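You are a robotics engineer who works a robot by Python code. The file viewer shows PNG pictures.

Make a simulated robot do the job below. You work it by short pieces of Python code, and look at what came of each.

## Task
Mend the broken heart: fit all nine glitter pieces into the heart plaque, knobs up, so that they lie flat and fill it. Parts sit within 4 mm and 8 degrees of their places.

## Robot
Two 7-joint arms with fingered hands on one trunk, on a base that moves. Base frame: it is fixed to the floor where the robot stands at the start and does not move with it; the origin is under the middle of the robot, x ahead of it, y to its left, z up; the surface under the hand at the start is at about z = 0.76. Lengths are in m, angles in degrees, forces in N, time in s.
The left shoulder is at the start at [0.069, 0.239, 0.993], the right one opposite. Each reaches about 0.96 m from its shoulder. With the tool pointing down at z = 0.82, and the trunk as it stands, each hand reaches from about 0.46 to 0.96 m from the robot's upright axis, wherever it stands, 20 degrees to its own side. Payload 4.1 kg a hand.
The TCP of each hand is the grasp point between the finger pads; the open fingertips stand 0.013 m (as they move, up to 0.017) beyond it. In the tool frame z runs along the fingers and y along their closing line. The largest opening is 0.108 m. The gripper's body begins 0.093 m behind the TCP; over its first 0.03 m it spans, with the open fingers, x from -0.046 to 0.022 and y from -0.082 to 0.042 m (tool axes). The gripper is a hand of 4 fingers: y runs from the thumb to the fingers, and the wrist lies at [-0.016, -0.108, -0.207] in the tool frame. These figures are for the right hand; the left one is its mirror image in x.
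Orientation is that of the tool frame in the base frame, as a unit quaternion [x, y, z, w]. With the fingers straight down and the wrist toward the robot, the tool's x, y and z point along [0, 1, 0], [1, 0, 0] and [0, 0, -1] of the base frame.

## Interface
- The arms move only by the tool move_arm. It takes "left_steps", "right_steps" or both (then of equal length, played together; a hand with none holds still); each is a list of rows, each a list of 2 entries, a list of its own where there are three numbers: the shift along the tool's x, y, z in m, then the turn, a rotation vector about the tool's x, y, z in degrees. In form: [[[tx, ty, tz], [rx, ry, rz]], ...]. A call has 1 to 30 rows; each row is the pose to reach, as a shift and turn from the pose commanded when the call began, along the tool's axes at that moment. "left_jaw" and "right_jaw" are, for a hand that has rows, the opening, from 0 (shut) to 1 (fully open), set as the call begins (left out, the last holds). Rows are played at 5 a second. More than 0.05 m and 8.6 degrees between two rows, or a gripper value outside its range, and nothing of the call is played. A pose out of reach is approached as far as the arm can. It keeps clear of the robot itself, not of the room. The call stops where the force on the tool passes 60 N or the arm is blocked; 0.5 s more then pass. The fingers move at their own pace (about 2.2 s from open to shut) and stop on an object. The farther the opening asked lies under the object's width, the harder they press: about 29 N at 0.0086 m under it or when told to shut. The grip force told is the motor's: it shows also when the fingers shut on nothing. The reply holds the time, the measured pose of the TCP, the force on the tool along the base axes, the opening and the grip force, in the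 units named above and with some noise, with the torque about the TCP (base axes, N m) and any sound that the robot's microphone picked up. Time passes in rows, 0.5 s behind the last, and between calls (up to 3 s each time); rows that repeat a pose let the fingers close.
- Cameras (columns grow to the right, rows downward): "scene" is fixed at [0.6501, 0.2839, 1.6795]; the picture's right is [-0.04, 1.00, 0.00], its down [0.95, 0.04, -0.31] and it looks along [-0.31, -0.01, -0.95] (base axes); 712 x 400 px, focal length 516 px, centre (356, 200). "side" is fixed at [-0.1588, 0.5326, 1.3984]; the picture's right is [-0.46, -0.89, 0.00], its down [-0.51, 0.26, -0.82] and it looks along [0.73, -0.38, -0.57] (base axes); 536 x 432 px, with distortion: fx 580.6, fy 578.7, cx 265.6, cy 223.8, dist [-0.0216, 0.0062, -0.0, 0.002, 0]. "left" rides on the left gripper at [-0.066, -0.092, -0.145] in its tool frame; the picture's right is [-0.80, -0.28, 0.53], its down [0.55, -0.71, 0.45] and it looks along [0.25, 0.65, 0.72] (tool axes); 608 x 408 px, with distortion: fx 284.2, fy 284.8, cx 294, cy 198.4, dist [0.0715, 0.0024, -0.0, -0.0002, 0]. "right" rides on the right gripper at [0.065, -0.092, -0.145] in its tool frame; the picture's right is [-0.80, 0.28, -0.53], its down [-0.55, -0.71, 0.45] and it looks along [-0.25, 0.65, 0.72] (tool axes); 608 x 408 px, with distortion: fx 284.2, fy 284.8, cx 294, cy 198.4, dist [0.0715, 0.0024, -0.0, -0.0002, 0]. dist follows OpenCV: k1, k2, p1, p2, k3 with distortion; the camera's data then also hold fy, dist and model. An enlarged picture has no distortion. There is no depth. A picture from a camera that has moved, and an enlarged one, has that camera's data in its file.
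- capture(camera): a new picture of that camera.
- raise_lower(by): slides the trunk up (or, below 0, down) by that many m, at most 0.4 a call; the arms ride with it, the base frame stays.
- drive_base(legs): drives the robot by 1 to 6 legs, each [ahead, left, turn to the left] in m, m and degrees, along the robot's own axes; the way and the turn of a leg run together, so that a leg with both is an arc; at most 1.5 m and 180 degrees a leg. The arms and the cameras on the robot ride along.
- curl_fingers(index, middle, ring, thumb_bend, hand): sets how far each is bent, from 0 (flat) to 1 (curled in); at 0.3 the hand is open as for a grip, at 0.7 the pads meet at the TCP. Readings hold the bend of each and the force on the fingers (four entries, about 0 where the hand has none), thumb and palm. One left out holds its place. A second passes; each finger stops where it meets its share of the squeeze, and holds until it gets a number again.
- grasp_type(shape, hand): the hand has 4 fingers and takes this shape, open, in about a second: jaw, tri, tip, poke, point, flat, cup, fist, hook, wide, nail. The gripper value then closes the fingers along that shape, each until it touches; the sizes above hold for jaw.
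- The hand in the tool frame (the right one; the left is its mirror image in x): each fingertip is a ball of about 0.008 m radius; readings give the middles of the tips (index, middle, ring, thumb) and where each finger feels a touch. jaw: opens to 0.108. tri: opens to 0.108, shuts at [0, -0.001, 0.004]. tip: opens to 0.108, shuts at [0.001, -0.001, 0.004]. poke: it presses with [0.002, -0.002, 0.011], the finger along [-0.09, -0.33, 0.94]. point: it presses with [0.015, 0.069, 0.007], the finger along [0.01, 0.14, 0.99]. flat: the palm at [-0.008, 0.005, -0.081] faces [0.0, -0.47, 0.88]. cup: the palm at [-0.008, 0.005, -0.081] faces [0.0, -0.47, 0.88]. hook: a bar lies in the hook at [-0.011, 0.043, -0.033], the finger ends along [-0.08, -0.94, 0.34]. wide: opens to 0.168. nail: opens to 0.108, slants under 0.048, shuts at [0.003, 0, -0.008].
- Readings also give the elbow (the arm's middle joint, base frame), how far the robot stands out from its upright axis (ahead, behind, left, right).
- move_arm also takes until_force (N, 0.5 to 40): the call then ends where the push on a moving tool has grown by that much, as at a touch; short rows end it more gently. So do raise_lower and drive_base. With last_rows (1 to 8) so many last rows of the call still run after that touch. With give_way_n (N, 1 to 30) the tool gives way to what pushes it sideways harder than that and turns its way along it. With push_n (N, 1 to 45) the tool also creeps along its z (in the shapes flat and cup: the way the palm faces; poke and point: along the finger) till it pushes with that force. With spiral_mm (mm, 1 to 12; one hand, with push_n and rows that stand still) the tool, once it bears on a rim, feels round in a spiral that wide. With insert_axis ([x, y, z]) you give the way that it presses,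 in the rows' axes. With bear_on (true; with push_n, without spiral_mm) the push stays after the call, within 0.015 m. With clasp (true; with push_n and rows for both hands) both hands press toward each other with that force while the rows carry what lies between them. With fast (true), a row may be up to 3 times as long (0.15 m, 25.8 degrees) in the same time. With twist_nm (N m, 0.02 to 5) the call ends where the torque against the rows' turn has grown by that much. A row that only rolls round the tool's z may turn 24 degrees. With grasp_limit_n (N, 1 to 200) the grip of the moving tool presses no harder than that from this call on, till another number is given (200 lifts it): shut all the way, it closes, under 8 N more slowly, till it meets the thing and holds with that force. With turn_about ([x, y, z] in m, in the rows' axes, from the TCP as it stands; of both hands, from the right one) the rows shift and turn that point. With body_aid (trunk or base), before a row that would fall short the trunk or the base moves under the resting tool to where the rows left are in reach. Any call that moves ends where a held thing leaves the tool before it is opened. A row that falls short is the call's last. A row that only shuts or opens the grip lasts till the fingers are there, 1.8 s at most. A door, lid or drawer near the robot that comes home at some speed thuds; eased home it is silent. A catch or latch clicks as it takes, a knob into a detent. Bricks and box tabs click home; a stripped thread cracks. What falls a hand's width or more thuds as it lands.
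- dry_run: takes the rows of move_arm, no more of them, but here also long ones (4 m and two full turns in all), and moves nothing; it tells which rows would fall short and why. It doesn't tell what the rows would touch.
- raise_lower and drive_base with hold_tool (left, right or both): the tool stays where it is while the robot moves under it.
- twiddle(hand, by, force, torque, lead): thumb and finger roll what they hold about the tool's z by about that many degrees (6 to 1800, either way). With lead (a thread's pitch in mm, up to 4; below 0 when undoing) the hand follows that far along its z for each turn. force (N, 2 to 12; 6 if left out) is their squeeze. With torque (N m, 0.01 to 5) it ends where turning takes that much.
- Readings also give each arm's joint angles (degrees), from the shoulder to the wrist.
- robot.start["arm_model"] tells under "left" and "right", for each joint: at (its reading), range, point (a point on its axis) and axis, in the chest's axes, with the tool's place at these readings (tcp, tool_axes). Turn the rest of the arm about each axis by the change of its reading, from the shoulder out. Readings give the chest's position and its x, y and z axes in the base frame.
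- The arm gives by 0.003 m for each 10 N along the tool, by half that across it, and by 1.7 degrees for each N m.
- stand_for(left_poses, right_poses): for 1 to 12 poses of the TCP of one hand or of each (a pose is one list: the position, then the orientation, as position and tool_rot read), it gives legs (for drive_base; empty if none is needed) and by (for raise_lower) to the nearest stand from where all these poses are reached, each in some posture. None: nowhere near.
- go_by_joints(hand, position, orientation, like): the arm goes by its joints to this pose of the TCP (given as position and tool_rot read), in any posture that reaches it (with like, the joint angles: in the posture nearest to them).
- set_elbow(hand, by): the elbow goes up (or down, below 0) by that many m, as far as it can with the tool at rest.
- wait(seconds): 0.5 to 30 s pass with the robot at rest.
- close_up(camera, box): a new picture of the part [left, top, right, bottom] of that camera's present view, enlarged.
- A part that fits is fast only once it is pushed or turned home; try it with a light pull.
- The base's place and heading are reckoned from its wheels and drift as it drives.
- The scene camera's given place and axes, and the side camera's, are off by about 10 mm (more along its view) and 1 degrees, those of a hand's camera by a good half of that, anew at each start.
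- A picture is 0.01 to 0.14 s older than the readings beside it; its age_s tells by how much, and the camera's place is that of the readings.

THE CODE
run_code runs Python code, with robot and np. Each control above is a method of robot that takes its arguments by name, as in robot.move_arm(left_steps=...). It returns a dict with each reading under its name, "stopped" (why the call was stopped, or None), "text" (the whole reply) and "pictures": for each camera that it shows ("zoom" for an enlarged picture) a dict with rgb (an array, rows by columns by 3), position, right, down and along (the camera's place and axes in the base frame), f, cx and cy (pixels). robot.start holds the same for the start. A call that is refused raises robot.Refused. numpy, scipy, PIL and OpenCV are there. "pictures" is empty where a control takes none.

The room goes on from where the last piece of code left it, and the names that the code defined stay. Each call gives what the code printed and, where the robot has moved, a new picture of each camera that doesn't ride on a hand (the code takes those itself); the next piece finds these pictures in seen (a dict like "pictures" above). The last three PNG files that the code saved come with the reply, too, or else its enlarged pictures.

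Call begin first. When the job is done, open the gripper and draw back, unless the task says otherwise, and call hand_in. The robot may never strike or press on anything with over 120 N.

Request:
begin()

```text
The code runs in /workdir/runs/start0.
t: 0.0
left_position: [0.4197, 0.528, 1.0619]
left_tool_rot: [0.707, 0.707, 0.0, -0.001]
left_force: [0.0, 0.1, 0.7]
left_ft_torque: [0.01, -0.02, 0.01]
left_opening: 0.1077
left_gripper_force: 0.2
left_shape: jaw
left_bend: [0.3, 0.3, 0.3, 0.3]
left_finger forces: [0.1, 0.1, 0.1, 0.0, 0.0, 0.1]
left_fingertips: [[-0.0093, 0.0608, 0.0041], [0.0102, 0.0618, 0.0041], [0.0274, 0.062, 0.0008], [0.0065, -0.0612, 0.0026]]
left_joint angles: [-2.6, 90.9, 52.1, 119.6, 97.2, -100.3, 30.3]
left_elbow: [0.0839, 0.6214, 1.0239]
right_position: [0.5615, 0.0326, 1.0404]
right_tool_rot: [0.707, 0.707, -0.001, 0.0]
right_force: [0.6, 0.1, -0.5]
right_ft_torque: [-0.02, -0.02, -0.01]
right_opening: 0.1077
right_gripper_force: 0.0
right_shape: jaw
right_bend: [0.3, 0.3, 0.3, 0.3]
right_finger forces: [0.0, 0.1, 0.0, 0.1, 0.1, 0.0]
right_fingertips: [[0.0088, 0.0611, 0.0043], [-0.0102, 0.0627, 0.0038], [-0.0276, 0.0624, 0.0011], [-0.0069, -0.0615, 0.0022]]
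right_joint angles: [110.2, 40.9, -64.0, 93.0, -100.2, 96.3, -105.2]
right_elbow: [0.4242, -0.3127, 1.1916]
trunk travel left (down, up): [-0.5, 0.44]
robot x, y, heading: [-0.0022, -0.0014, -0.1]
stands out: [0.643, 0.289, 0.694, 0.377]
chest position: [0.002, 0.0015, 0.9946]
chest axes: [[1.0, 0.0, -0.0031], [0.0, 1.0, -0.002], [0.0031, 0.002, 1.0]]
at 0 s; pictures: scene, side
```

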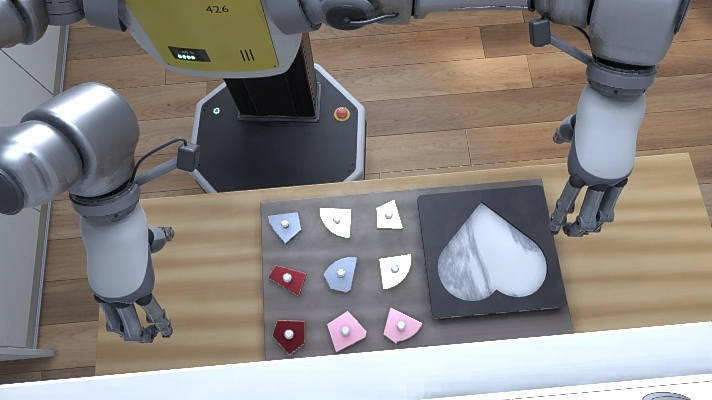

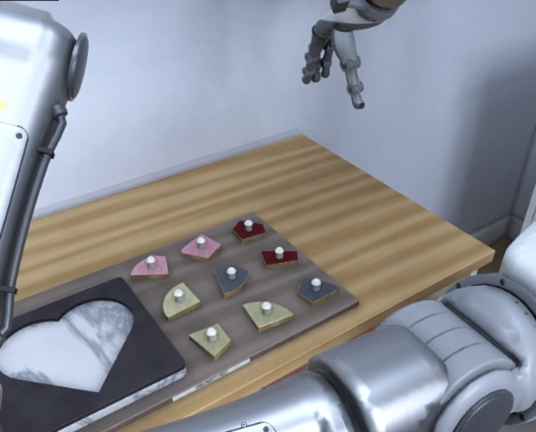

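```python
from PIL import Image
import cv2, json, os
print(robot.start.keys())
print({k:(v if k!='rgb' else v.shape) for k,v in robot.start['pictures']['scene'].items()})
print(robot.start['arm_model'])
r1=robot.close_up(camera='scene',box=[255,185,435,365])
r2=robot.close_up(camera='scene',box=[405,165,585,335])
print(r1['text']); 
z=r1['pictures']['zoom']; print({k:(v if k!='rgb' else v.shape) for k,v in z.items()})
Image.fromarray(z['rgb']).save('z1.png'); Image.fromarray(r2['pictures']['zoom']['rgb']).save('z2.png')
a=robot.capture(camera='left'); b=robot.capture(camera='right')
Image.fromarray(np.hstack([a['pictures']['left']['rgb'],b['pictures']['right']['rgb']])).save('h.png')
print({k:(v if k!='rgb' else v.shape) for k,v in a['pictures']['left'].items()})
```

```text
dict_keys(['stopped', 'text', 't', 'left_position', 'left_tool_rot', 'left_force', 'left_ft_torque', 'left_opening', 'left_gripper_force', 'left_shape', 'left_bend', 'left_finger forces', 'left_fingertips', 'left_joint angles', 'left_elbow', 'right_position', 'right_tool_rot', 'right_force', 'right_ft_torque', 'right_opening', 'right_gripper_force', 'right_shape', 'right_bend', 'right_finger forces', 'right_fingertips', 'right_joint angles', 'right_elbow', 'trunk travel left (down, up)', 'robot x, y, heading', 'stands out', 'chest position', 'chest axes', 'pictures', 'arm_model'])
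{'position': array([0.6501, 0.2839, 1.6795]), 'right': array([-0.0409,  0.9992,  0.    ]), 'down': array([ 0.9508,  0.0389, -0.3073]), 'along': array([-0.3071, -0.0126, -0.9516]), 'f': 516.3, 'cx': 356.0, 'cy': 200.0, 'age_s': 0.021, 'rgb': (400, 712, 3)}
{'left': {'at': [-2.55, 90.9, 52.06, 119.58, 97.2, -100.29, 30.3], 'range': [[-66.0, 170.0], [-23.0, 147.0], [-147.0, 147.0], [2.0, 144.0], [-164.0, 164.0], [-115.0, 115.0], [-172.0, 172.0]], 'point': [[0.0669, 0.1637, 0.0008], [0.0659, 0.2372, 0.001], [0.0645, 0.3521, 0.0031], [0.0815, 0.6198, 0.032], [0.1512, 0.5945, 0.1136], [0.3047, 0.5389, 0.2808], [0.3381, 0.539, 0.2371]], 'axis': [[0.0009, -0.9547, -0.2974], [0.9991, 0.0133, -0.0394], [0.0126, -0.9998, -0.018], [0.7636, 0.0212, -0.6453], [-0.5676, 0.4984, -0.6553], [-0.4011, -0.8625, -0.3086], [-0.6061, -0.0028, 0.7954]], 'slides': [False, False, False, False, False, False, False], 'tcp': [0.414, 0.5234, 0.0744], 'tool_axes': [[-0.0002, 1.0, 0.0033], [1.0, 0.0002, 0.0053], [0.0053, 0.0033, -1.0]]}, 'right': {'at': [110.25, 40.85, -64.04, 93.02, -100.24, 96.3, -105.22], 'range': [[-66.0, 170.0], [-23.0, 147.0], [-147.0, 147.0], [2.0, 144.0], [-164.0, 164.0], [-115.0, 115.0], [-172.0, 172.0]], 'point': [[0.0669, -0.1677, 0.0002], [0.0872, -0.2327, 0.0281], [0.1858, -0.266, 0.0767], [0.4216, -0.3141, 0.1988], [0.4638, -0.2205, 0.2388], [0.4453, 0.0119, 0.2564], [0.4787, 0.012, 0.2127]], 'axis': [[-0.0009, -0.9559, 0.2936], [0.3489, -0.2754, -0.8958], [0.858, -0.2906, 0.4236], [-0.4787, -0.1535, 0.8644], [0.1407, 0.9585, 0.2481], [-0.7677, 0.2638, -0.5839], [0.6059, 0.0025, -0.7955]], 'slides': [False, False, False, False, False, False, False], 'tcp': [0.5546, 0.0287, 0.0501], 'tool_axes': [[-0.0003, 1.0, 0.0028], [1.0, 0.0003, 0.0052], [0.0052, 0.0028, -1.0]]}}
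2.22 times; it has an f, cx and cy of its own
{'position': array([0.6501, 0.2839, 1.6795]), 'right': array([-0.0409,  0.9992,  0.    ]), 'down': array([ 0.9508,  0.0389, -0.3073]), 'along': array([-0.3071, -0.0126, -0.9516]), 'f': 1147.2, 'cx': 380.4, 'cy': 33.3, 'age_s': 0.021, 'rgb': (400, 712, 3)}
{'position': array([0.3308, 0.4611, 1.2072]), 'right': array([-0.2841, -0.7977, -0.5321]), 'down': array([-0.706 ,  0.5494, -0.4468]), 'along': array([ 0.6487,  0.2488, -0.7192]), 'f': 284.2, 'cx': 294.0, 'cy': 198.4, 'fy': 284.8, 'dist': array([ 0.0715,  0.0024, -0.    , -0.0002,  0.    ]), 'model': 'radial', 'age_s': 0.016, 'rgb': (408, 608, 3)}
at 0 s; pictures: z1.png, z2.png, h.png
```

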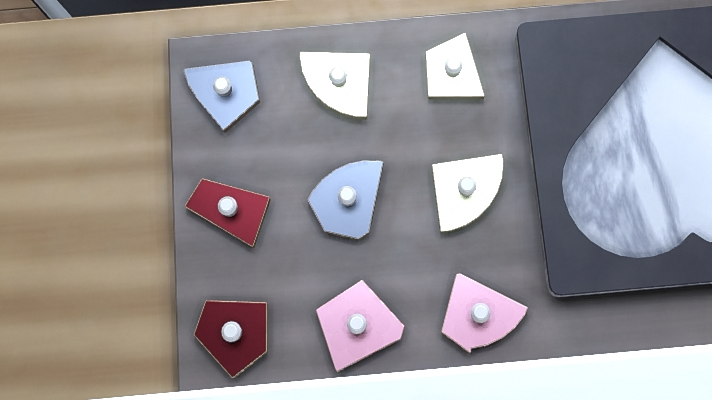

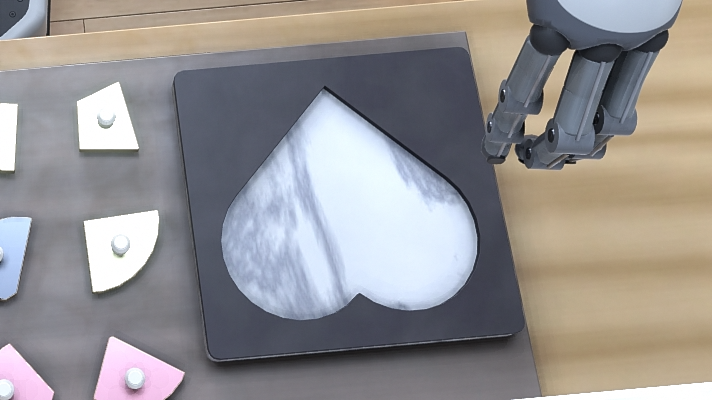

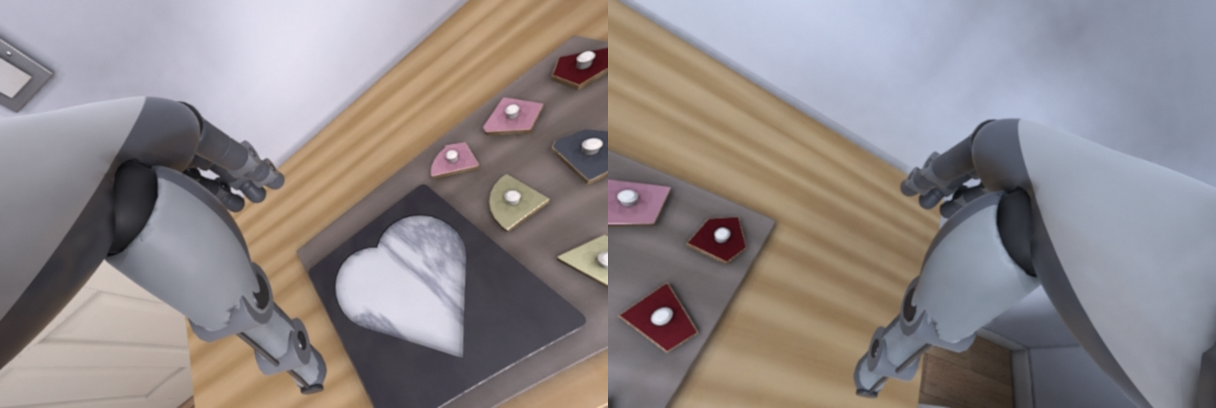

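```python
import time, pickle
def proj(c,P):
    P=np.asarray(P,float); d=P-np.array(c['position'])
    x=d@np.array(c['right']); y=d@np.array(c['down']); z=d@np.array(c['along'])
    x=x/z; y=y/z
    if 'dist' in c and c['dist'] is not None:
        k1,k2,p1,p2,k3=c['dist']; r2=x*x+y*y; s=1+k1*r2+k2*r2**2+k3*r2**3
        x,y=x*s+2*p1*x*y+p2*(r2+2*x*x), y*s+p1*(r2+2*y*y)+2*p2*x*y
    return np.stack([c['cx']+c['f']*x, c['cy']+c.get('fy',c['f'])*y],-1)
def ray(c,uv):
    uv=np.asarray(uv,float)
    x=(uv[...,0]-c['cx'])/c['f']; y=(uv[...,1]-c['cy'])/c.get('fy',c['f'])
    if 'dist' in c and c['dist'] is not None:
        k1,k2,p1,p2,k3=c['dist']; x0,y0=x,y
        for _ in range(20):
            r2=x*x+y*y; s=1+k1*r2+k2*r2**2+k3*r2**3
            x=(x0-2*p1*x*y-p2*(r2+2*x*x))/s; y=(y0-p1*(r2+2*y*y)-2*p2*x*y)/s
    return x[...,None]*np.array(c['right'])+y[...,None]*np.array(c['down'])+np.array(c['along'])
def onz(c,uv,z):
    d=ray(c,uv); p=np.array(c['position']); t=(z-p[2])/d[...,2]
    return p+t[...,None]*d
def zoom(cam,u,v,k=6):
    W,H={'scene':(712,400),'side':(536,432),'left':(608,408),'right':(608,408)}[cam]
    w,h=W/k/2,H/k/2
    u=min(max(u,w),W-w); v=min(max(v,h),H-h)
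    return robot.close_up(camera=cam,box=[u-w,v-h,u+w,v+h])['pictures']['zoom']
S0=robot.start['pictures']['scene']
pix={'A':(285,226),'B':(336,221),'C':(389,216),'D':(288,279),'E':(340,275),'F':(395,271),'G':(289,336),'H':(346,332),'I':(402,327)}
Z={k:zoom('scene',*v) for k,v in pix.items()}
print({k:(v if k!='rgb' else v.shape) for k,v in Z['A'].items()})
im=np.vstack([np.hstack([Z[k]['rgb'][50:350,200:512] for k in row]) for row in ['ABC','DEF','GHI']])
Image.fromarray(im).save('p.png')
for k,v in pix.items(): print(k,onz(S0,v,0.775))
print(onz(S0,(492,255),0.78))
s=zoom('side',235,285,2.2); Image.fromarray(s['rgb']).resize((1072,864),Image.LANCZOS).save('s.png')
s=zoom('side',215,340,6); Image.fromarray(s['rgb']).resize((1072,864),Image.LANCZOS).save('s2.png')
```

```text
{'position': array([0.6501, 0.2839, 1.6795]), 'right': array([-0.0409,  0.9992,  0.    ]), 'down': array([ 0.9508,  0.0389, -0.3073]), 'along': array([-0.3071, -0.0126, -0.9516]), 'f': 3099.3, 'cx': 782.2, 'cy': 43.9, 'age_s': 0.021, 'rgb': (400, 712, 3)}
A [0.41291412 0.14543153 0.775     ]
B [0.39975303 0.2372499  0.775     ]
C [0.38636132 0.33327946 0.775     ]
D [0.50859515 0.15868118 0.775     ]
E [0.49782907 0.24947721 0.775     ]
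F [0.48679513 0.34599214 0.775     ]
G [0.60512706 0.16825281 0.775     ]
H [0.59459087 0.26457693 0.775     ]
I [0.58241571 0.35962168 0.775     ]
[0.45217927 0.51669043 0.78      ]
at 0 s; pictures: p.png, s.png, s2.png
```

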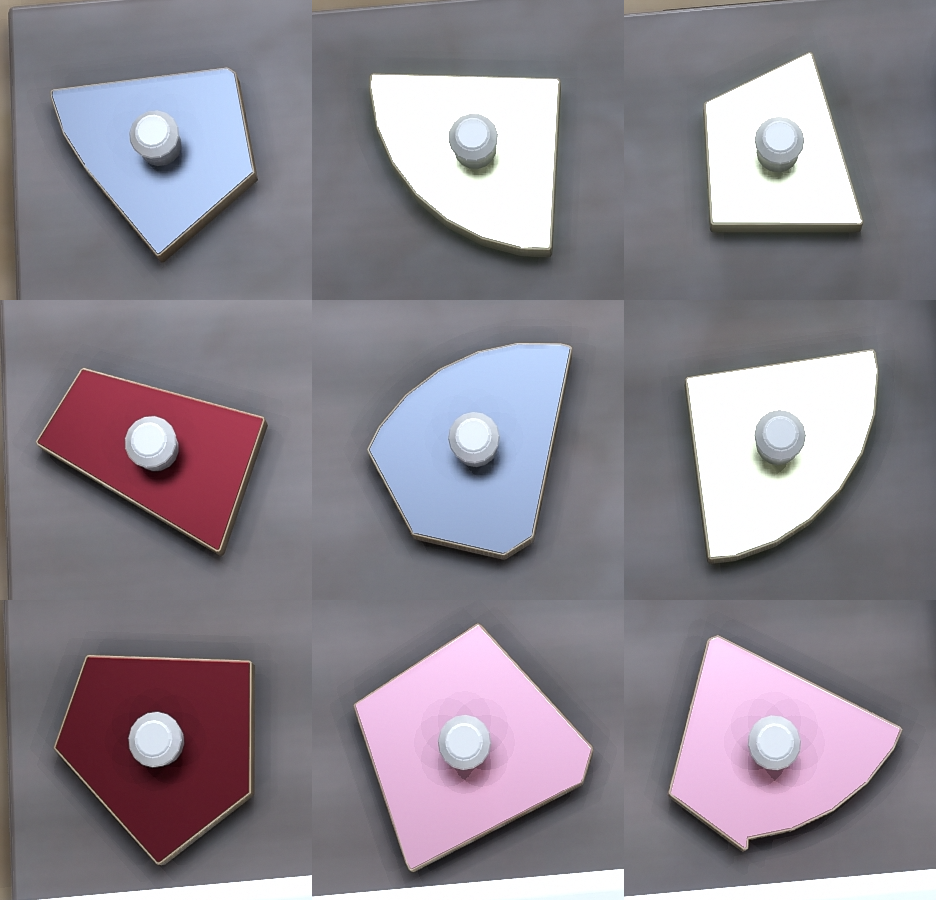

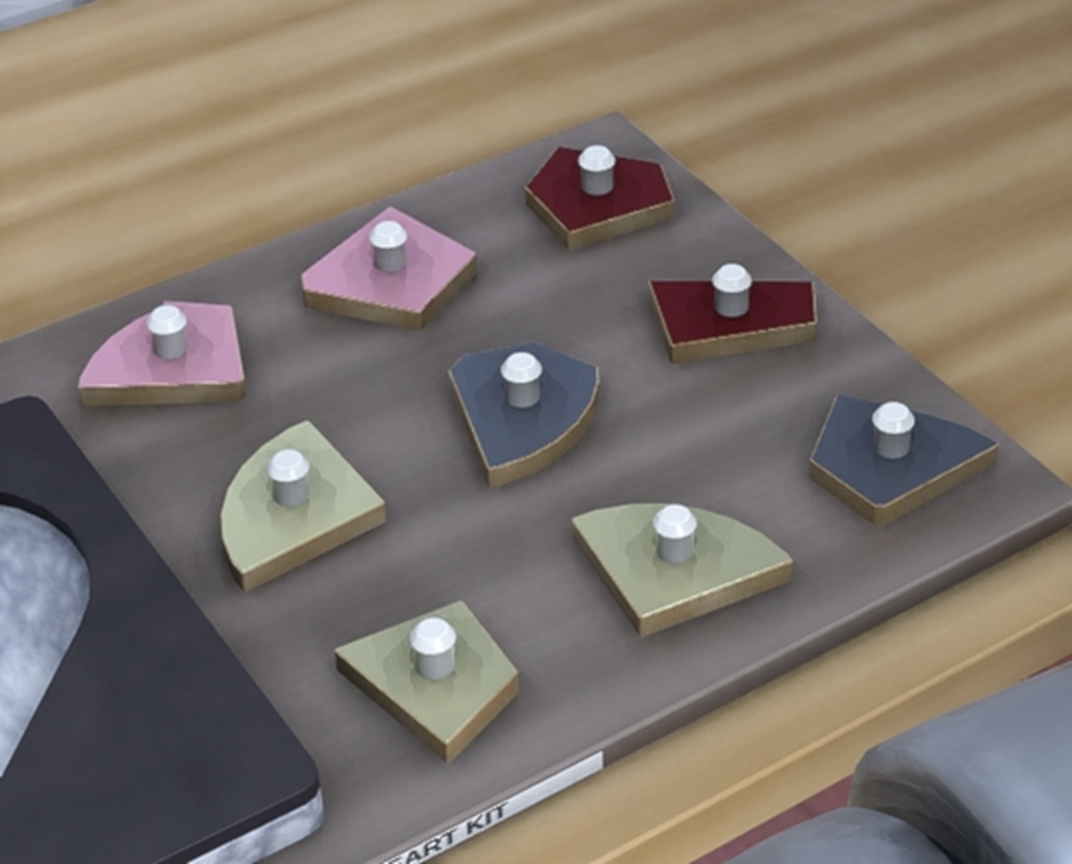

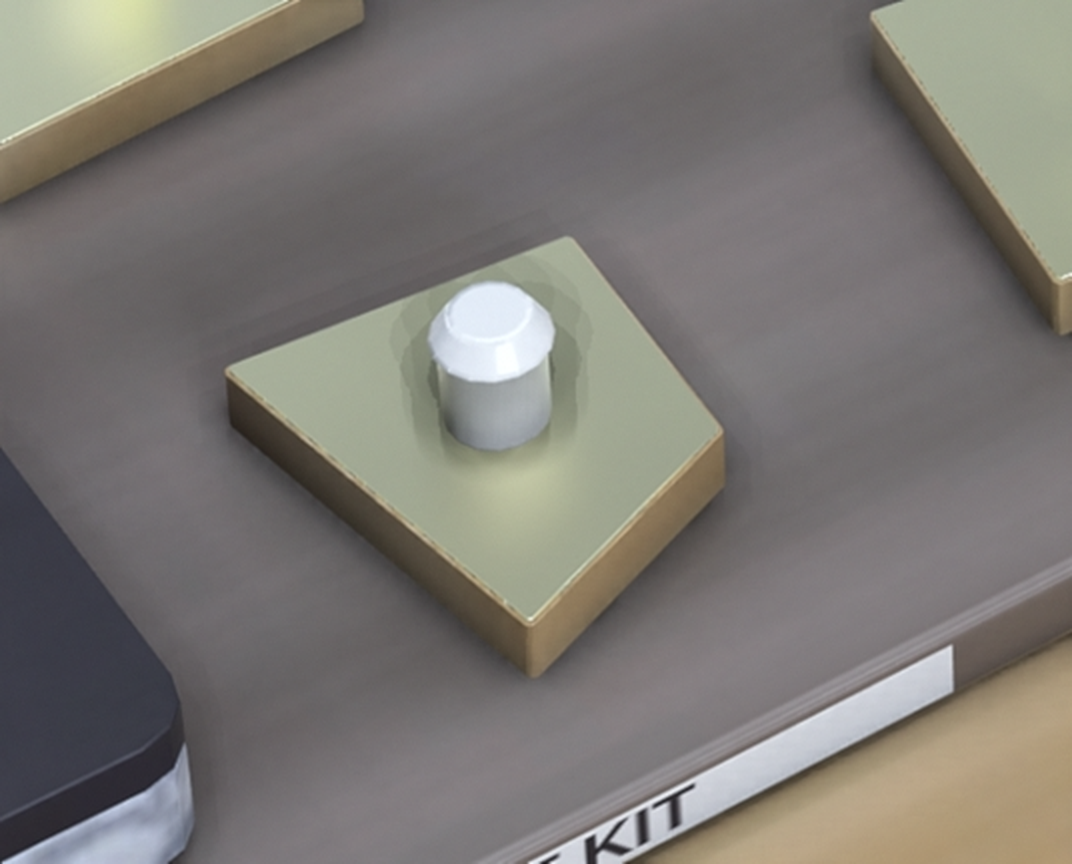

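```python
def ortho(cams,z,x0,x1,y0,y1,res):
    # picture: columns = +y, rows = +x (like the scene camera; seen from above, not mirrored)
    xs=np.arange(x0,x1,res); ys=np.arange(y0,y1,res)
    X,Y=np.meshgrid(xs,ys,indexing='ij'); P=np.stack([X,Y,np.full_like(X,z)],-1)
    out=np.zeros(X.shape+(3,),np.uint8); best=np.full(X.shape,-1e9)
    for c in cams:
        uv=proj(c,P).astype(np.float32); H,W=c['rgb'].shape[:2]
        m=np.minimum(np.minimum(uv[...,0],W-1-uv[...,0]),np.minimum(uv[...,1],H-1-uv[...,1]))
        im=cv2.remap(c['rgb'],uv[...,0],uv[...,1],cv2.INTER_CUBIC)
        k=(m>best)&(m>=0); out[k]=im[k]; best[k]=m[k]
    return out
ZH=[zoom('scene',u,v) for u in (450,530) for v in (205,250,295)]
ZS={k:None for k in pix}
o=ortho(ZH,0.79,0.33,0.59,0.38,0.66,0.00025)
Image.fromarray(o).save('heart.png')
o2=ortho(list(Z.values()),0.782,0.33,0.66,0.09,0.42,0.0003)
Image.fromarray(o2).save('pcs.png')
SD0=robot.start['pictures']['side']
s=zoom('side',90,350,2.8); Image.fromarray(s['rgb']).resize((1072,864),Image.LANCZOS).save('s.png')
```

```text
at 0 s; pictures: heart.png, pcs.png, s.png
```

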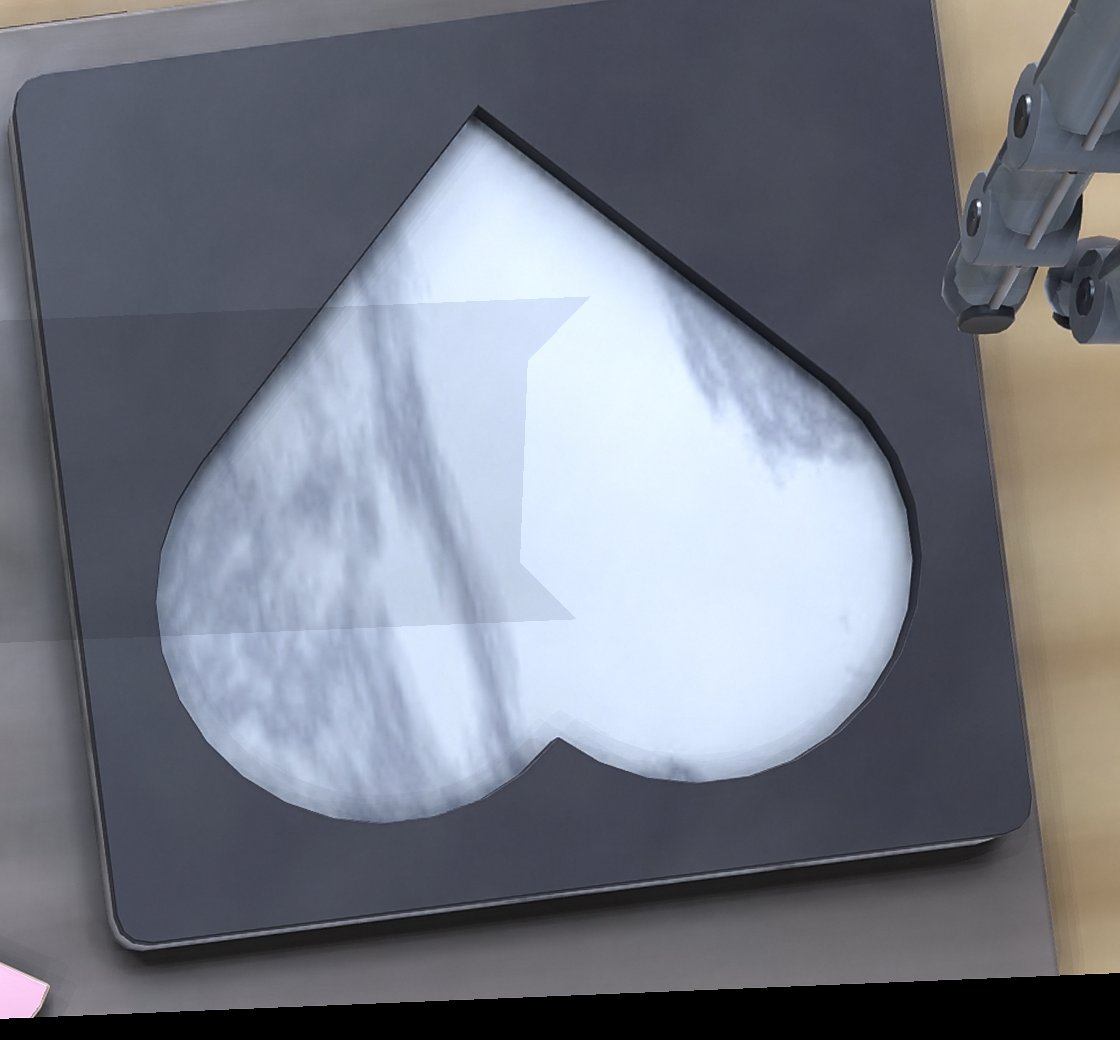

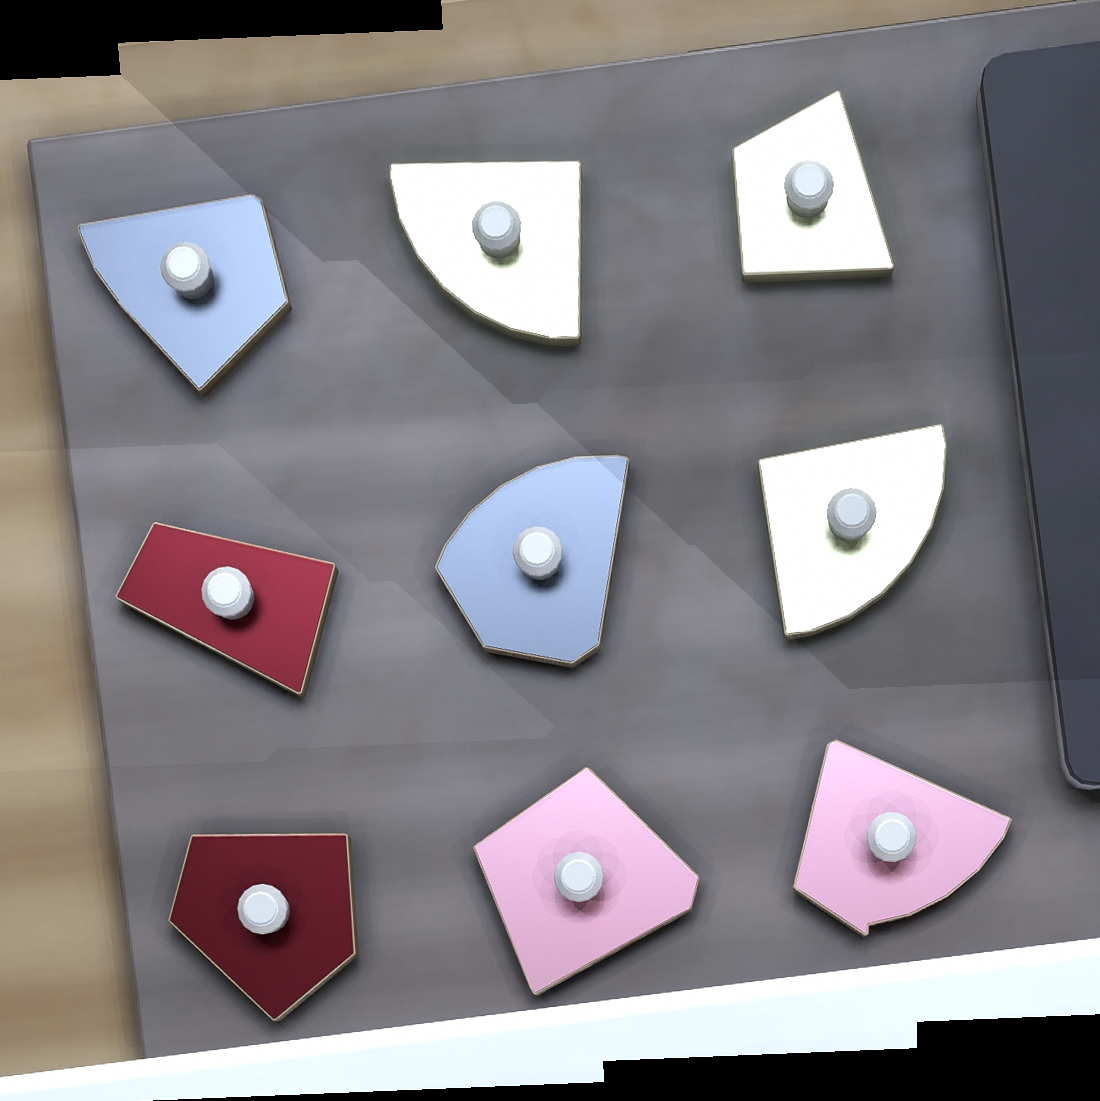

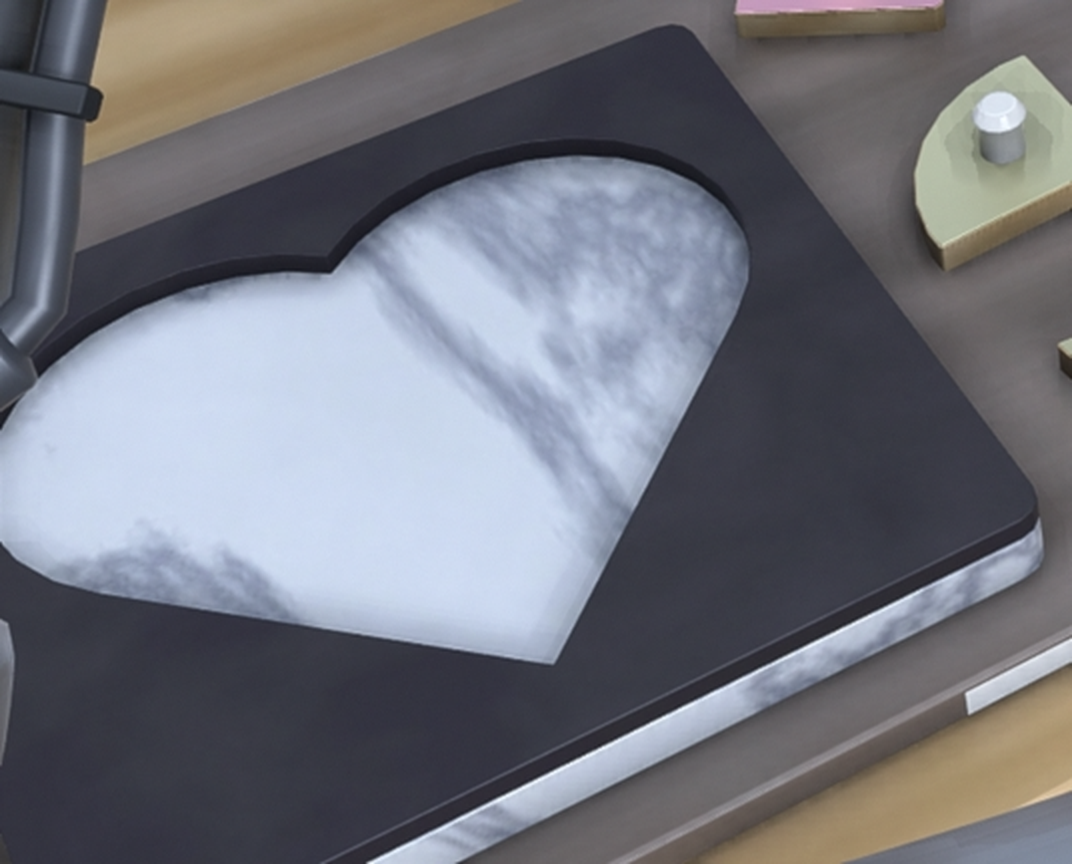

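```python
from scipy.optimize import least_squares
from scipy.spatial.transform import Rotation as Rot
from scipy import ndimage as ndi
try:
    import shapely; print('shapely',shapely.__version__)
except Exception as e: print(e)
try:
    import matplotlib; print('mpl')
except Exception as e: print(e)
V={'A':[(79,227),(253,195),(262,199),(289,302),(200,389),(118,302),(96,270)],
'B':[(391,165),(580,162),(578,337),(550,338),(512,329),(476,312),(444,288),(418,256),(399,218)],
'C':[(838,92),(892,267),(744,274),(734,150)],
'D':[(154,523),(335,563),(301,693),(118,597)],
'E':[(628,458),(599,644),(575,662),(484,646),(437,567),(445,543),(468,512),(500,485),(537,467),(576,457),(617,456)],
'F':[(760,461),(942,425),(945,444),(943,484),(933,525),(913,561),(886,592),(851,616),(812,632),(788,634)],
'G':[(191,835),(347,834),(355,953),(276,1020),(170,920)],
'H':[(587,768),(698,878),(691,908),(535,993),(475,847)],
'I':[(836,741),(1011,820),(1003,837),(980,871),(949,897),(913,915),(868,925),(866,934),(795,887),(828,745)]}
V={k:np.array([(0.33+r*0.0003,0.09+c*0.0003) for c,r in v]) for k,v in V.items()}
HV=np.array([(0.33+r*0.00025,0.38+c*0.00025) for c,r in [(478,106),(830,375),(869,411),(897,453),(915,501),(921,552),(915,603),(898,651),(871,695),(835,731),(793,758),(745,776),(695,783),(645,778),(598,762),(558,738),(526,771),(482,799),(434,817),(382,824),(333,819),(285,801),(242,775),(206,740),(179,697),(162,650),(156,600),(161,551),(176,504),(205,460)]])
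def R2(a): return np.array([[np.cos(a),-np.sin(a)],[np.sin(a),np.cos(a)]])
def centroid(p):
    q=np.roll(p,-1,0); cr=p[:,0]*q[:,1]-q[:,0]*p[:,1]; A=cr.sum()/2
    return ((p+q)*cr[:,None]).sum(0)/(6*A),abs(A)
C0={k:centroid(v)[0] for k,v in V.items()}
print('areas',sum(centroid(v)[1] for v in V.values())*1e6,centroid(HV)[1]*1e6)
def rigid(a,b):
    ca,cb=a.mean(0),b.mean(0); H=(a-ca).T@(b-cb); t=np.arctan2(H[0,1]-H[1,0],H[0,0]+H[1,1]); return t,cb-R2(t)@ca
W={}; T0={}
def put(k,idx,pts):
    t,o=rigid(V[k][idx]-C0[k],np.array(pts)); T0[k]=np.array([o[0],o[1],t]); W[k]=(V[k]-C0[k])@R2(t).T+o
u=(HV[-1]-HV[0]);u/=np.linalg.norm(u)
put('D',[3,2],[HV[0],HV[0]+u*0.062])
put('C',[0,1],W['D'][[1,0]]); put('H',[4,0],W['D'][[2,1]]); put('G',[0,1,2],[W['H'][1],W['H'][0],W['C'][3]])
put('A',[3,4],W['C'][[3,2]]); put('B',[1,2],W['A'][[1,0]]); put('F',[9,0],W['H'][[3,2]]); put('E',[0,1],W['F'][[1,0]]); put('I',[8,9],W['G'][[4,3]])
def dens(p,st=0.002):
    o=[]
    for a,b in zip(p,np.roll(p,-1,0)):
        n=max(1,int(np.linalg.norm(b-a)/st)); o+= [a+(b-a)*(i+.5)/n for i in range(n)]
    return np.array(o)
def sdist(P,poly):
    a=poly; b=np.roll(poly,-1,0); e=b-a
    d=P[:,None,:]-a[None]; t=np.clip((d*e).sum(-1)/(e*e).sum(-1),0,1)
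    D=np.linalg.norm(d-t[...,None]*e,axis=-1).min(1)
    c=((a[None,:,1]>P[:,None,1])!=(b[None,:,1]>P[:,None,1]))&(P[:,None,0]<e[None,:,0]*(P[:,None,1]-a[None,:,1])/(e[None,:,1]+1e-15)+a[None,:,0])
    return np.where(c.sum(1)%2==1,-D,D)
K=list('ABCDEFGHI')
def place(p,T): return p@R2(T[2]).T+T[:2]
def assemble(SH,HV,T0):
    DS={k:dens(SH[k],0.004) for k in K}
    def res(x):
        T={k:x[3*i:3*i+3] for i,k in enumerate(K)}; Wp={k:place(SH[k],T[k]) for k in K}; r=[]
        for k in K:
            P=place(DS[k],T[k]); d=[sdist(P,Wp[j])-x[-2] for j in K if j!=k]+[-sdist(P,HV)-x[-1]]
            r.append(np.min(d,0))
        return np.concatenate(r)*1000
    x0=np.concatenate([T0[k] for k in K]+[[0.001,0.001]])
    s=least_squares(res,x0,loss='soft_l1',f_scale=0.3,x_scale=np.array([.001,.001,.03]*9+[.001,.001]))
    print('gaps',s.x[-2:]*1000,'rms',np.sqrt(np.mean(s.fun**2)))
    return {k:s.x[3*i:3*i+3] for i,k in enumerate(K)}
SH={k:V[k]-C0[k] for k in K}
T1=assemble(SH,HV,T0)
im=o.copy()
for k in K:
    p=place(SH[k],T1[k]); q=np.stack([(p[:,1]-0.38)/0.00025,(p[:,0]-0.33)/0.00025],-1)
    cv2.polylines(im,[(q*16).astype(np.int32)],True,(255,0,0),1,cv2.LINE_AA,4); cv2.putText(im,k,tuple(q.mean(0).astype(int)),0,1,(0,0,0),2)
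    print(k,C0[k].round(4),T1[k][:2].round(4),np.degrees(T1[k][2]).round(1))
Image.fromarray(im).save('sol.png')
```

```text
No module named 'shapely'
No module named 'matplotlib'
areas 20073.55499999994 22462.968750000022
gaps [2.55969951 1.55614289] rms 0.15945493890468718
A [0.4135 0.1482] [0.4365 0.5666] -170.2
B [0.4014 0.2399] [0.4809 0.5841] 110.3
C [0.3893 0.332 ] [0.4078 0.5279] 140.0
D [0.5093 0.1602] [0.3934 0.4932] -100.2
E [0.4974 0.2519] [0.5083 0.4851] 160.1
F [0.4863 0.3451] [0.4864 0.4435] -130.4
G [0.6032 0.1707] [0.457  0.5157] 75.1
H [0.5938 0.2643] [0.4427 0.4675] -59.8
I [0.5822 0.3568] [0.4989 0.5421] -44.6
at 0 s; pictures: sol.png
```

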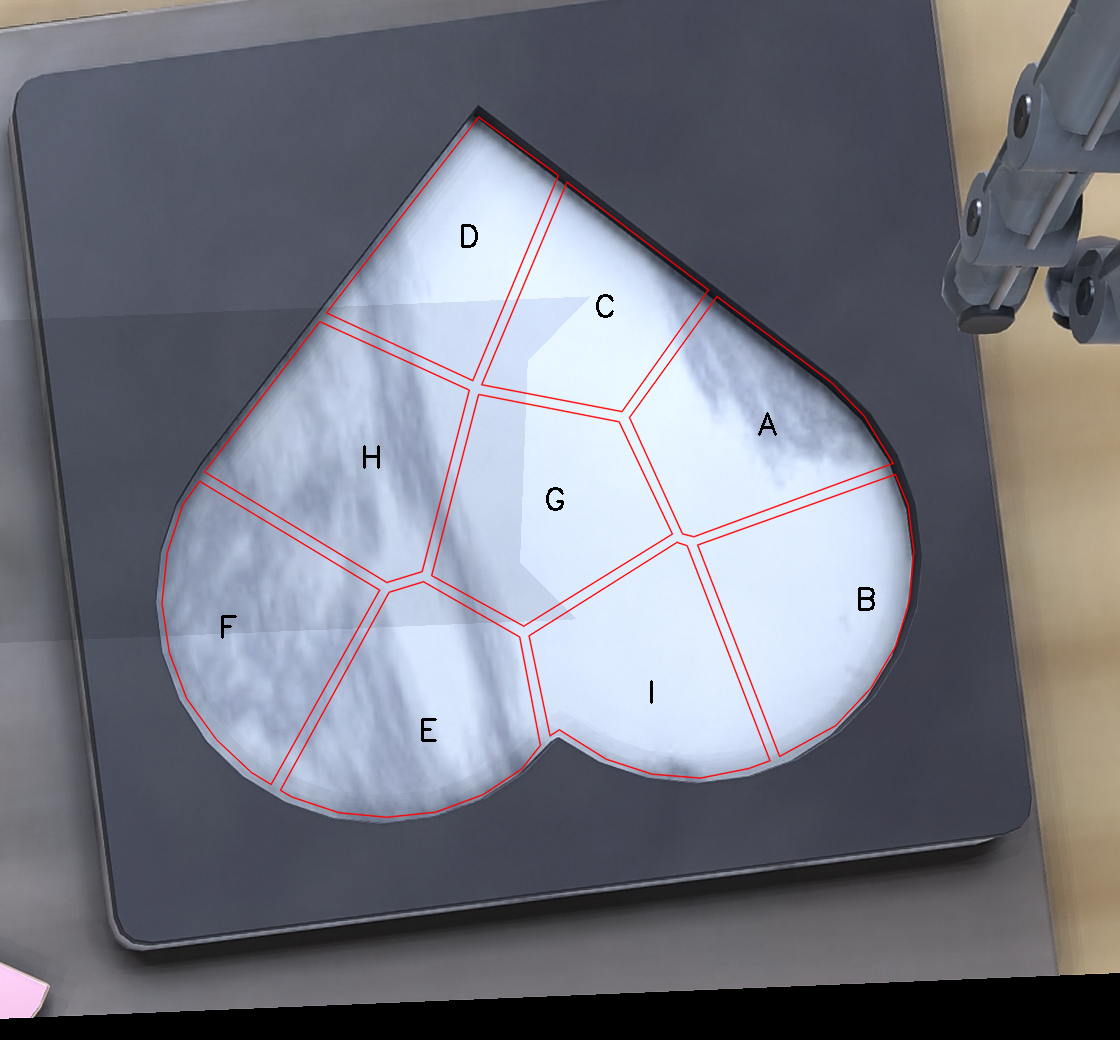

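```python
AM=robot.start['arm_model']
def fk(hand,q,full=False):
    m=AM[hand]; R=np.eye(3); t=np.zeros(3); pts=[]
    for i in range(7):
        p=np.array(m['point'][i]); a=np.array(m['axis'][i]); a=a/np.linalg.norm(a)
        pts.append(R@p+t)
        Ri=Rot.from_rotvec(a*np.radians(q[i]-m['at'][i])).as_matrix()
        t=t+R@(p-Ri@p); R=R@Ri
    P=R@np.array(m['tcp'])+t; Rt=R@np.array(m['tool_axes']).T
    return (P,Rt,np.array(pts)) if full else (P,Rt)
R0=np.array([[0,1,0],[1,0,0],[0,0,-1.]])
def Rz(d): return Rot.from_euler('z',d,degrees=True).as_matrix()
def Ry(psi): return Rz(psi)@R0
def quat(R): return Rot.from_matrix(R).as_quat()
def pose(r,h='left'): return np.array(r[h+'_position']),Rot.from_quat(r[h+'_tool_rot']).as_matrix()
rs=[robot.wait(seconds=0.5) for _ in range(6)]
print(np.array([r['left_position']+r['left_tool_rot']+r['left_force'] if isinstance(r['left_position'],list) else np.r_[r['left_position'],r['left_tool_rot'],r['left_force']] for r in rs]))
print(rs[-1]['text'])
def rel(p0,Ra,p,R): return [list(map(float,Ra.T@(np.array(p)-p0))),list(map(float,Rot.from_matrix(Ra.T@R).as_rotvec(degrees=True)))]
p0,Ra=pose(rs[-1])
for name,P in [('mid',(0.5,0.25,0.83)),('A',(0.413,0.148,0.81)),('heart',(0.457,0.515,0.83))]:
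  for sg in (1,-1):
    rows=[rel(p0,Ra,P,Ry(0))]+[rel(p0,Ra,P,Ry(sg*a)) for a in range(15,180,15)]
    print(name,sg,robot.dry_run(left_steps=rows)['text'])
```

```text
[[ 4.2000e-01  5.2810e-01  1.0616e+00  7.0700e-01  7.0700e-01 -1.0000e-03
  -1.0000e-03  8.0000e-01 -1.0000e-01 -9.0000e-01]
 [ 4.1990e-01  5.2810e-01  1.0617e+00  7.0700e-01  7.0700e-01 -1.0000e-03
  -1.0000e-03  1.0000e+00  2.0000e-01  1.0000e-01]
 [ 4.1990e-01  5.2800e-01  1.0617e+00  7.0700e-01  7.0700e-01 -1.0000e-03
  -1.0000e-03  5.0000e-01  7.0000e-01 -4.0000e-01]
 [ 4.1990e-01  5.2800e-01  1.0617e+00  7.0700e-01  7.0700e-01 -1.0000e-03
  -1.0000e-03  1.1000e+00  1.0000e+00 -4.0000e-01]
 [ 4.1990e-01  5.2800e-01  1.0617e+00  7.0700e-01  7.0700e-01 -1.0000e-03
  -1.0000e-03  2.0000e-01  3.0000e-01  4.0000e-01]
 [ 4.1990e-01  5.2800e-01  1.0617e+00  7.0700e-01  7.0700e-01 -1.0000e-03
  -1.0000e-03  1.0000e+00 -1.0000e-01  7.0000e-01]]
t: 3.1
left_position: [0.4199, 0.528, 1.0617]
left_tool_rot: [0.707, 0.707, -0.001, -0.001]
left_force: [1.0, -0.1, 0.7]
left_mean force: [-0.53, 0.22, 0.26]
left_ft_torque: [0.01, 0.02, 0.01]
left_opening: 0.1077
left_gripper_force: 0.1
left_shape: jaw
left_bend: [0.3, 0.3, 0.3, 0.3]
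left_finger forces: [0.0, 0.1, 0.0, 0.0, 0.0, 0.1]
left_fingertips: [[-0.0093, 0.0608, 0.0041], [0.0102, 0.0618, 0.0041], [0.0274, 0.062, 0.0008], [0.0065, -0.0612, 0.0026]]
left_joint angles: [-2.6, 90.9, 52.0, 119.5, 97.2, -100.2, 30.3]
left_elbow: [0.0839, 0.6214, 1.0239]
right_position: [0.5617, 0.0327, 1.0406]
right_tool_rot: [0.707, 0.707, -0.001, 0.0]
right_force: [0.0, 0.4, -0.6]
right_mean force: [0.21, -0.27, -0.22]
right_ft_torque: [-0.01, 0.03, 0.05]
right_opening: 0.1077
right_gripper_force: 0.1
right_shape: jaw
right_bend: [0.3, 0.3, 0.3, 0.3]
right_finger forces: [0.0, 0.1, 0.0, 0.1, 0.0, 0.1]
right_fingertips: [[0.0088, 0.0611, 0.0043], [-0.0102, 0.0627, 0.0038], [-0.0276, 0.0624, 0.0011], [-0.0069, -0.0615, 0.0022]]
right_joint angles: [110.3, 40.8, -64.1, 92.9, -100.2, 96.3, -105.3]
right_elbow: [0.4235, -0.3093, 1.1908]
trunk travel left (down, up): [-0.5, 0.44]
robot x, y, heading: [-0.0022, -0.0014, -0.1]
stands out: [0.643, 0.289, 0.694, 0.377]
chest position: [0.002, 0.0015, 0.9946]
chest axes: [[1.0, 0.0, -0.0031], [0.0, 1.0, -0.002], [0.0031, 0.002, 1.0]]
mid 1 left hand would fall short: row 5, 6, 7, 8, 9, 10, 11, 12 (row 5: joint 1, 2 at its end (1 is at the shoulder); short by 0.001 m and 12.0 degrees; another posture of the arm reaches the last pose; with body_aid the robot looks for a place from which the rows are in reach)
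left fingertips at the last pose, as now bent (base frame): [[0.444, 0.273, 0.828], [0.438, 0.255, 0.828], [0.433, 0.238, 0.832], [0.558, 0.226, 0.83]]
mid -1 left hand would fall short: row 10, 11, 12 (row 10: joint 1, 2 at its end (1 is at the shoulder); short by 0.002 m and 8.0 degrees; another posture of the arm reaches the last pose; with body_aid the robot looks for a place from which the rows are in reach)
left fingertips at the last pose, as now bent (base frame): [[0.439, 0.242, 0.828], [0.443, 0.223, 0.828], [0.448, 0.206, 0.832], [0.561, 0.258, 0.83]]
A 1 left hand would fall short: row 1, 2, 3, 4, 5, 6, 7, 8, 9, 10, 11, 12 (row 1: joint 4 at its end (1 is at the shoulder); short by 0.293 m and 0.0 degrees; another posture of the arm reaches the last pose; with body_aid the robot looks for a place from which the rows are in reach)
left fingertips at the last pose, as now bent (base frame): [[0.357, 0.171, 0.808], [0.351, 0.153, 0.808], [0.346, 0.136, 0.812], [0.471, 0.124, 0.81]]
A -1 left hand would fall short: row 1, 2, 3, 4, 5, 6, 7, 10, 11, 12 (row 1: joint 4 at its end (1 is at the shoulder); short by 0.293 m and 0.0 degrees; another posture of the arm reaches the last pose; with body_aid the robot looks for a place from which the rows are in reach)
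left fingertips at the last pose, as now bent (base frame): [[0.352, 0.14, 0.808], [0.356, 0.121, 0.808], [0.361, 0.104, 0.812], [0.474, 0.156, 0.81]]
heart 1 left hand would fall short: row 12 (row 12: joint 2, 7 at its end (1 is at the shoulder); short by 0.002 m and 17.0 degrees; another posture of the arm reaches the last pose; with body_aid the robot looks for a place from which the rows are in reach)
left fingertips at the last pose, as now bent (base frame): [[0.401, 0.538, 0.828], [0.395, 0.52, 0.828], [0.39, 0.503, 0.832], [0.514, 0.491, 0.83]]
heart -1 every row is in reach
left fingertips at the last pose, as now bent (base frame): [[0.396, 0.507, 0.828], [0.4, 0.488, 0.828], [0.405, 0.471, 0.832], [0.518, 0.523, 0.83]]
at 3 s; pictures: scene, side
```

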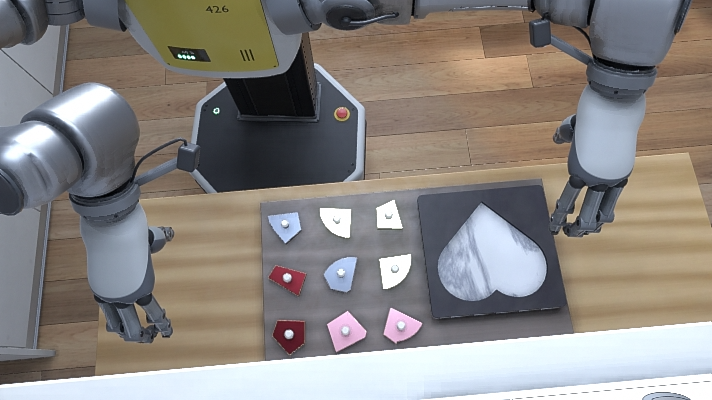

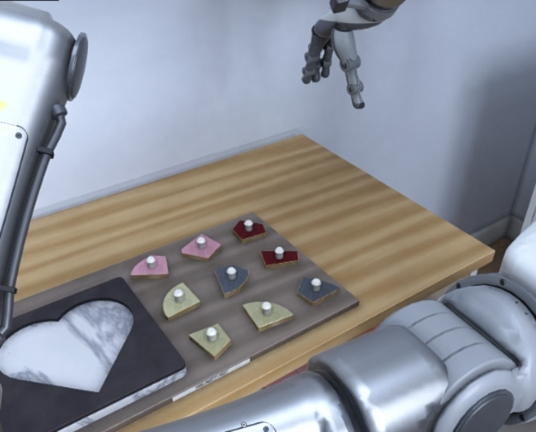

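```python
LAST={'r':rs[-1]}
def upd(r): LAST['r']=r; return r
def cur(h='left'): return pose(LAST['r'],h)
def psi_of(R): return np.degrees(np.arctan2(R[1,1],R[0,1]))
def brief(r=None,h='left'):
    r=r or LAST['r']; p,R=pose(r,h)
    print(h,'p',p.round(4),'psi %.1f'%psi_of(R),'z-axis',R[:,2].round(3),'F',r[h+'_force'],'open',r[h+'_opening'],'gf',r[h+'_gripper_force'],'q',r[h+'_joint angles'],'elb',r[h+'_elbow'],'chest z',r['chest position'][2],'stopped',r['stopped'])
    ex=[l for l in r['text'].split('\n') if not l.startswith(('t:','left_','right_','trunk','robot x','stands','chest'))]
    if ex: print('   ',ex)
def path(p0,Ra,p,R,dl=0.03,da=6,ease=True,rv=None):
    if rv is None: rv=Rot.from_matrix(R@Ra.T).as_rotvec()
    n=max(np.linalg.norm(p-p0)/dl,np.degrees(np.linalg.norm(rv))/da)
    n=int(np.ceil(n*(1.3 if ease else 1))); n=max(n,1)
    s=np.arange(1,n+1)/n
    if ease: s=0.5*s+0.5*(0.5-0.5*np.cos(np.pi*s))
    return [(p0+(p-p0)*t,Rot.from_rotvec(rv*t).as_matrix()@Ra) for t in s]
def play(h,poses,base=None,**kw):
    p0,Ra=base or cur(h)
    for i in range(0,len(poses),30):
        ch=poses[i:i+30]
        r=upd(robot.move_arm(**{h+'_steps':[rel(p0,Ra,p,R) for p,R in ch]},**kw))
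        if r['stopped']: print('STOPPED',r['stopped']); return r
        p0,Ra=ch[-1]
    return r
def goto(h,p=None,R=None,dl=0.03,da=6,rv=None,**kw):
    p0,Ra=cur(h); p=p0 if p is None else np.array(p,float); R=Ra if R is None else R
    return play(h,path(p0,Ra,p,R,dl,da,rv=rv),**kw)
def cap(c): return robot.capture(camera=c)['pictures'][c]
def save(n,a,k=1):
    a=a['rgb'] if isinstance(a,dict) else a
    im=Image.fromarray(a)
    if k!=1: im=im.resize((int(im.width*k),int(im.height*k)),Image.LANCZOS)
    im.save(n)
p0,Ra=cur()
Rn=Rot.from_euler('y',-40,degrees=True).as_matrix()@Ry(0)
print(robot.dry_run(left_steps=[rel(p0,Ra,(0.52,0.53,1.13),Rn)])['text'])
goto('left',(0.52,0.53,1.13),Rn); brief()
L1=cap('left'); save('l.png',L1,1.6)
print({k:v for k,v in L1.items() if k!='rgb'})
```

```text
every row is in reach
left fingertips at the last pose, as now bent (base frame): [[0.569, 0.52, 1.169], [0.569, 0.539, 1.169], [0.567, 0.557, 1.172], [0.474, 0.536, 1.091]]
left p [0.5186 0.528  1.1329] psi -0.1 z-axis [ 0.644 -0.002 -0.765] F [0.2, 0.0, -0.9] open 0.108 gf 0.0 q [4.4, 80.0, 44.2, 125.4, 68.6, -69.2, 31.1] elb [0.1059, 0.6181, 0.9507] chest z 0.9946 stopped None
    ["left joints allow a turn about the tool's z of: [200.0, -150.0]"]
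{'position': array([0.3581, 0.4623, 1.1847]), 'right': array([ 0.1271, -0.7987, -0.5882]), 'down': array([-0.2513,  0.5478, -0.798 ]), 'along': array([ 0.9596,  0.2491, -0.131 ]), 'f': 284.2, 'cx': 294.0, 'cy': 198.4, 'fy': 284.8, 'dist': array([ 0.0715,  0.0024, -0.    , -0.0002,  0.    ]), 'model': 'radial', 'age_s': 0.018}
at 6 s; pictures: scene, side, l.png
```

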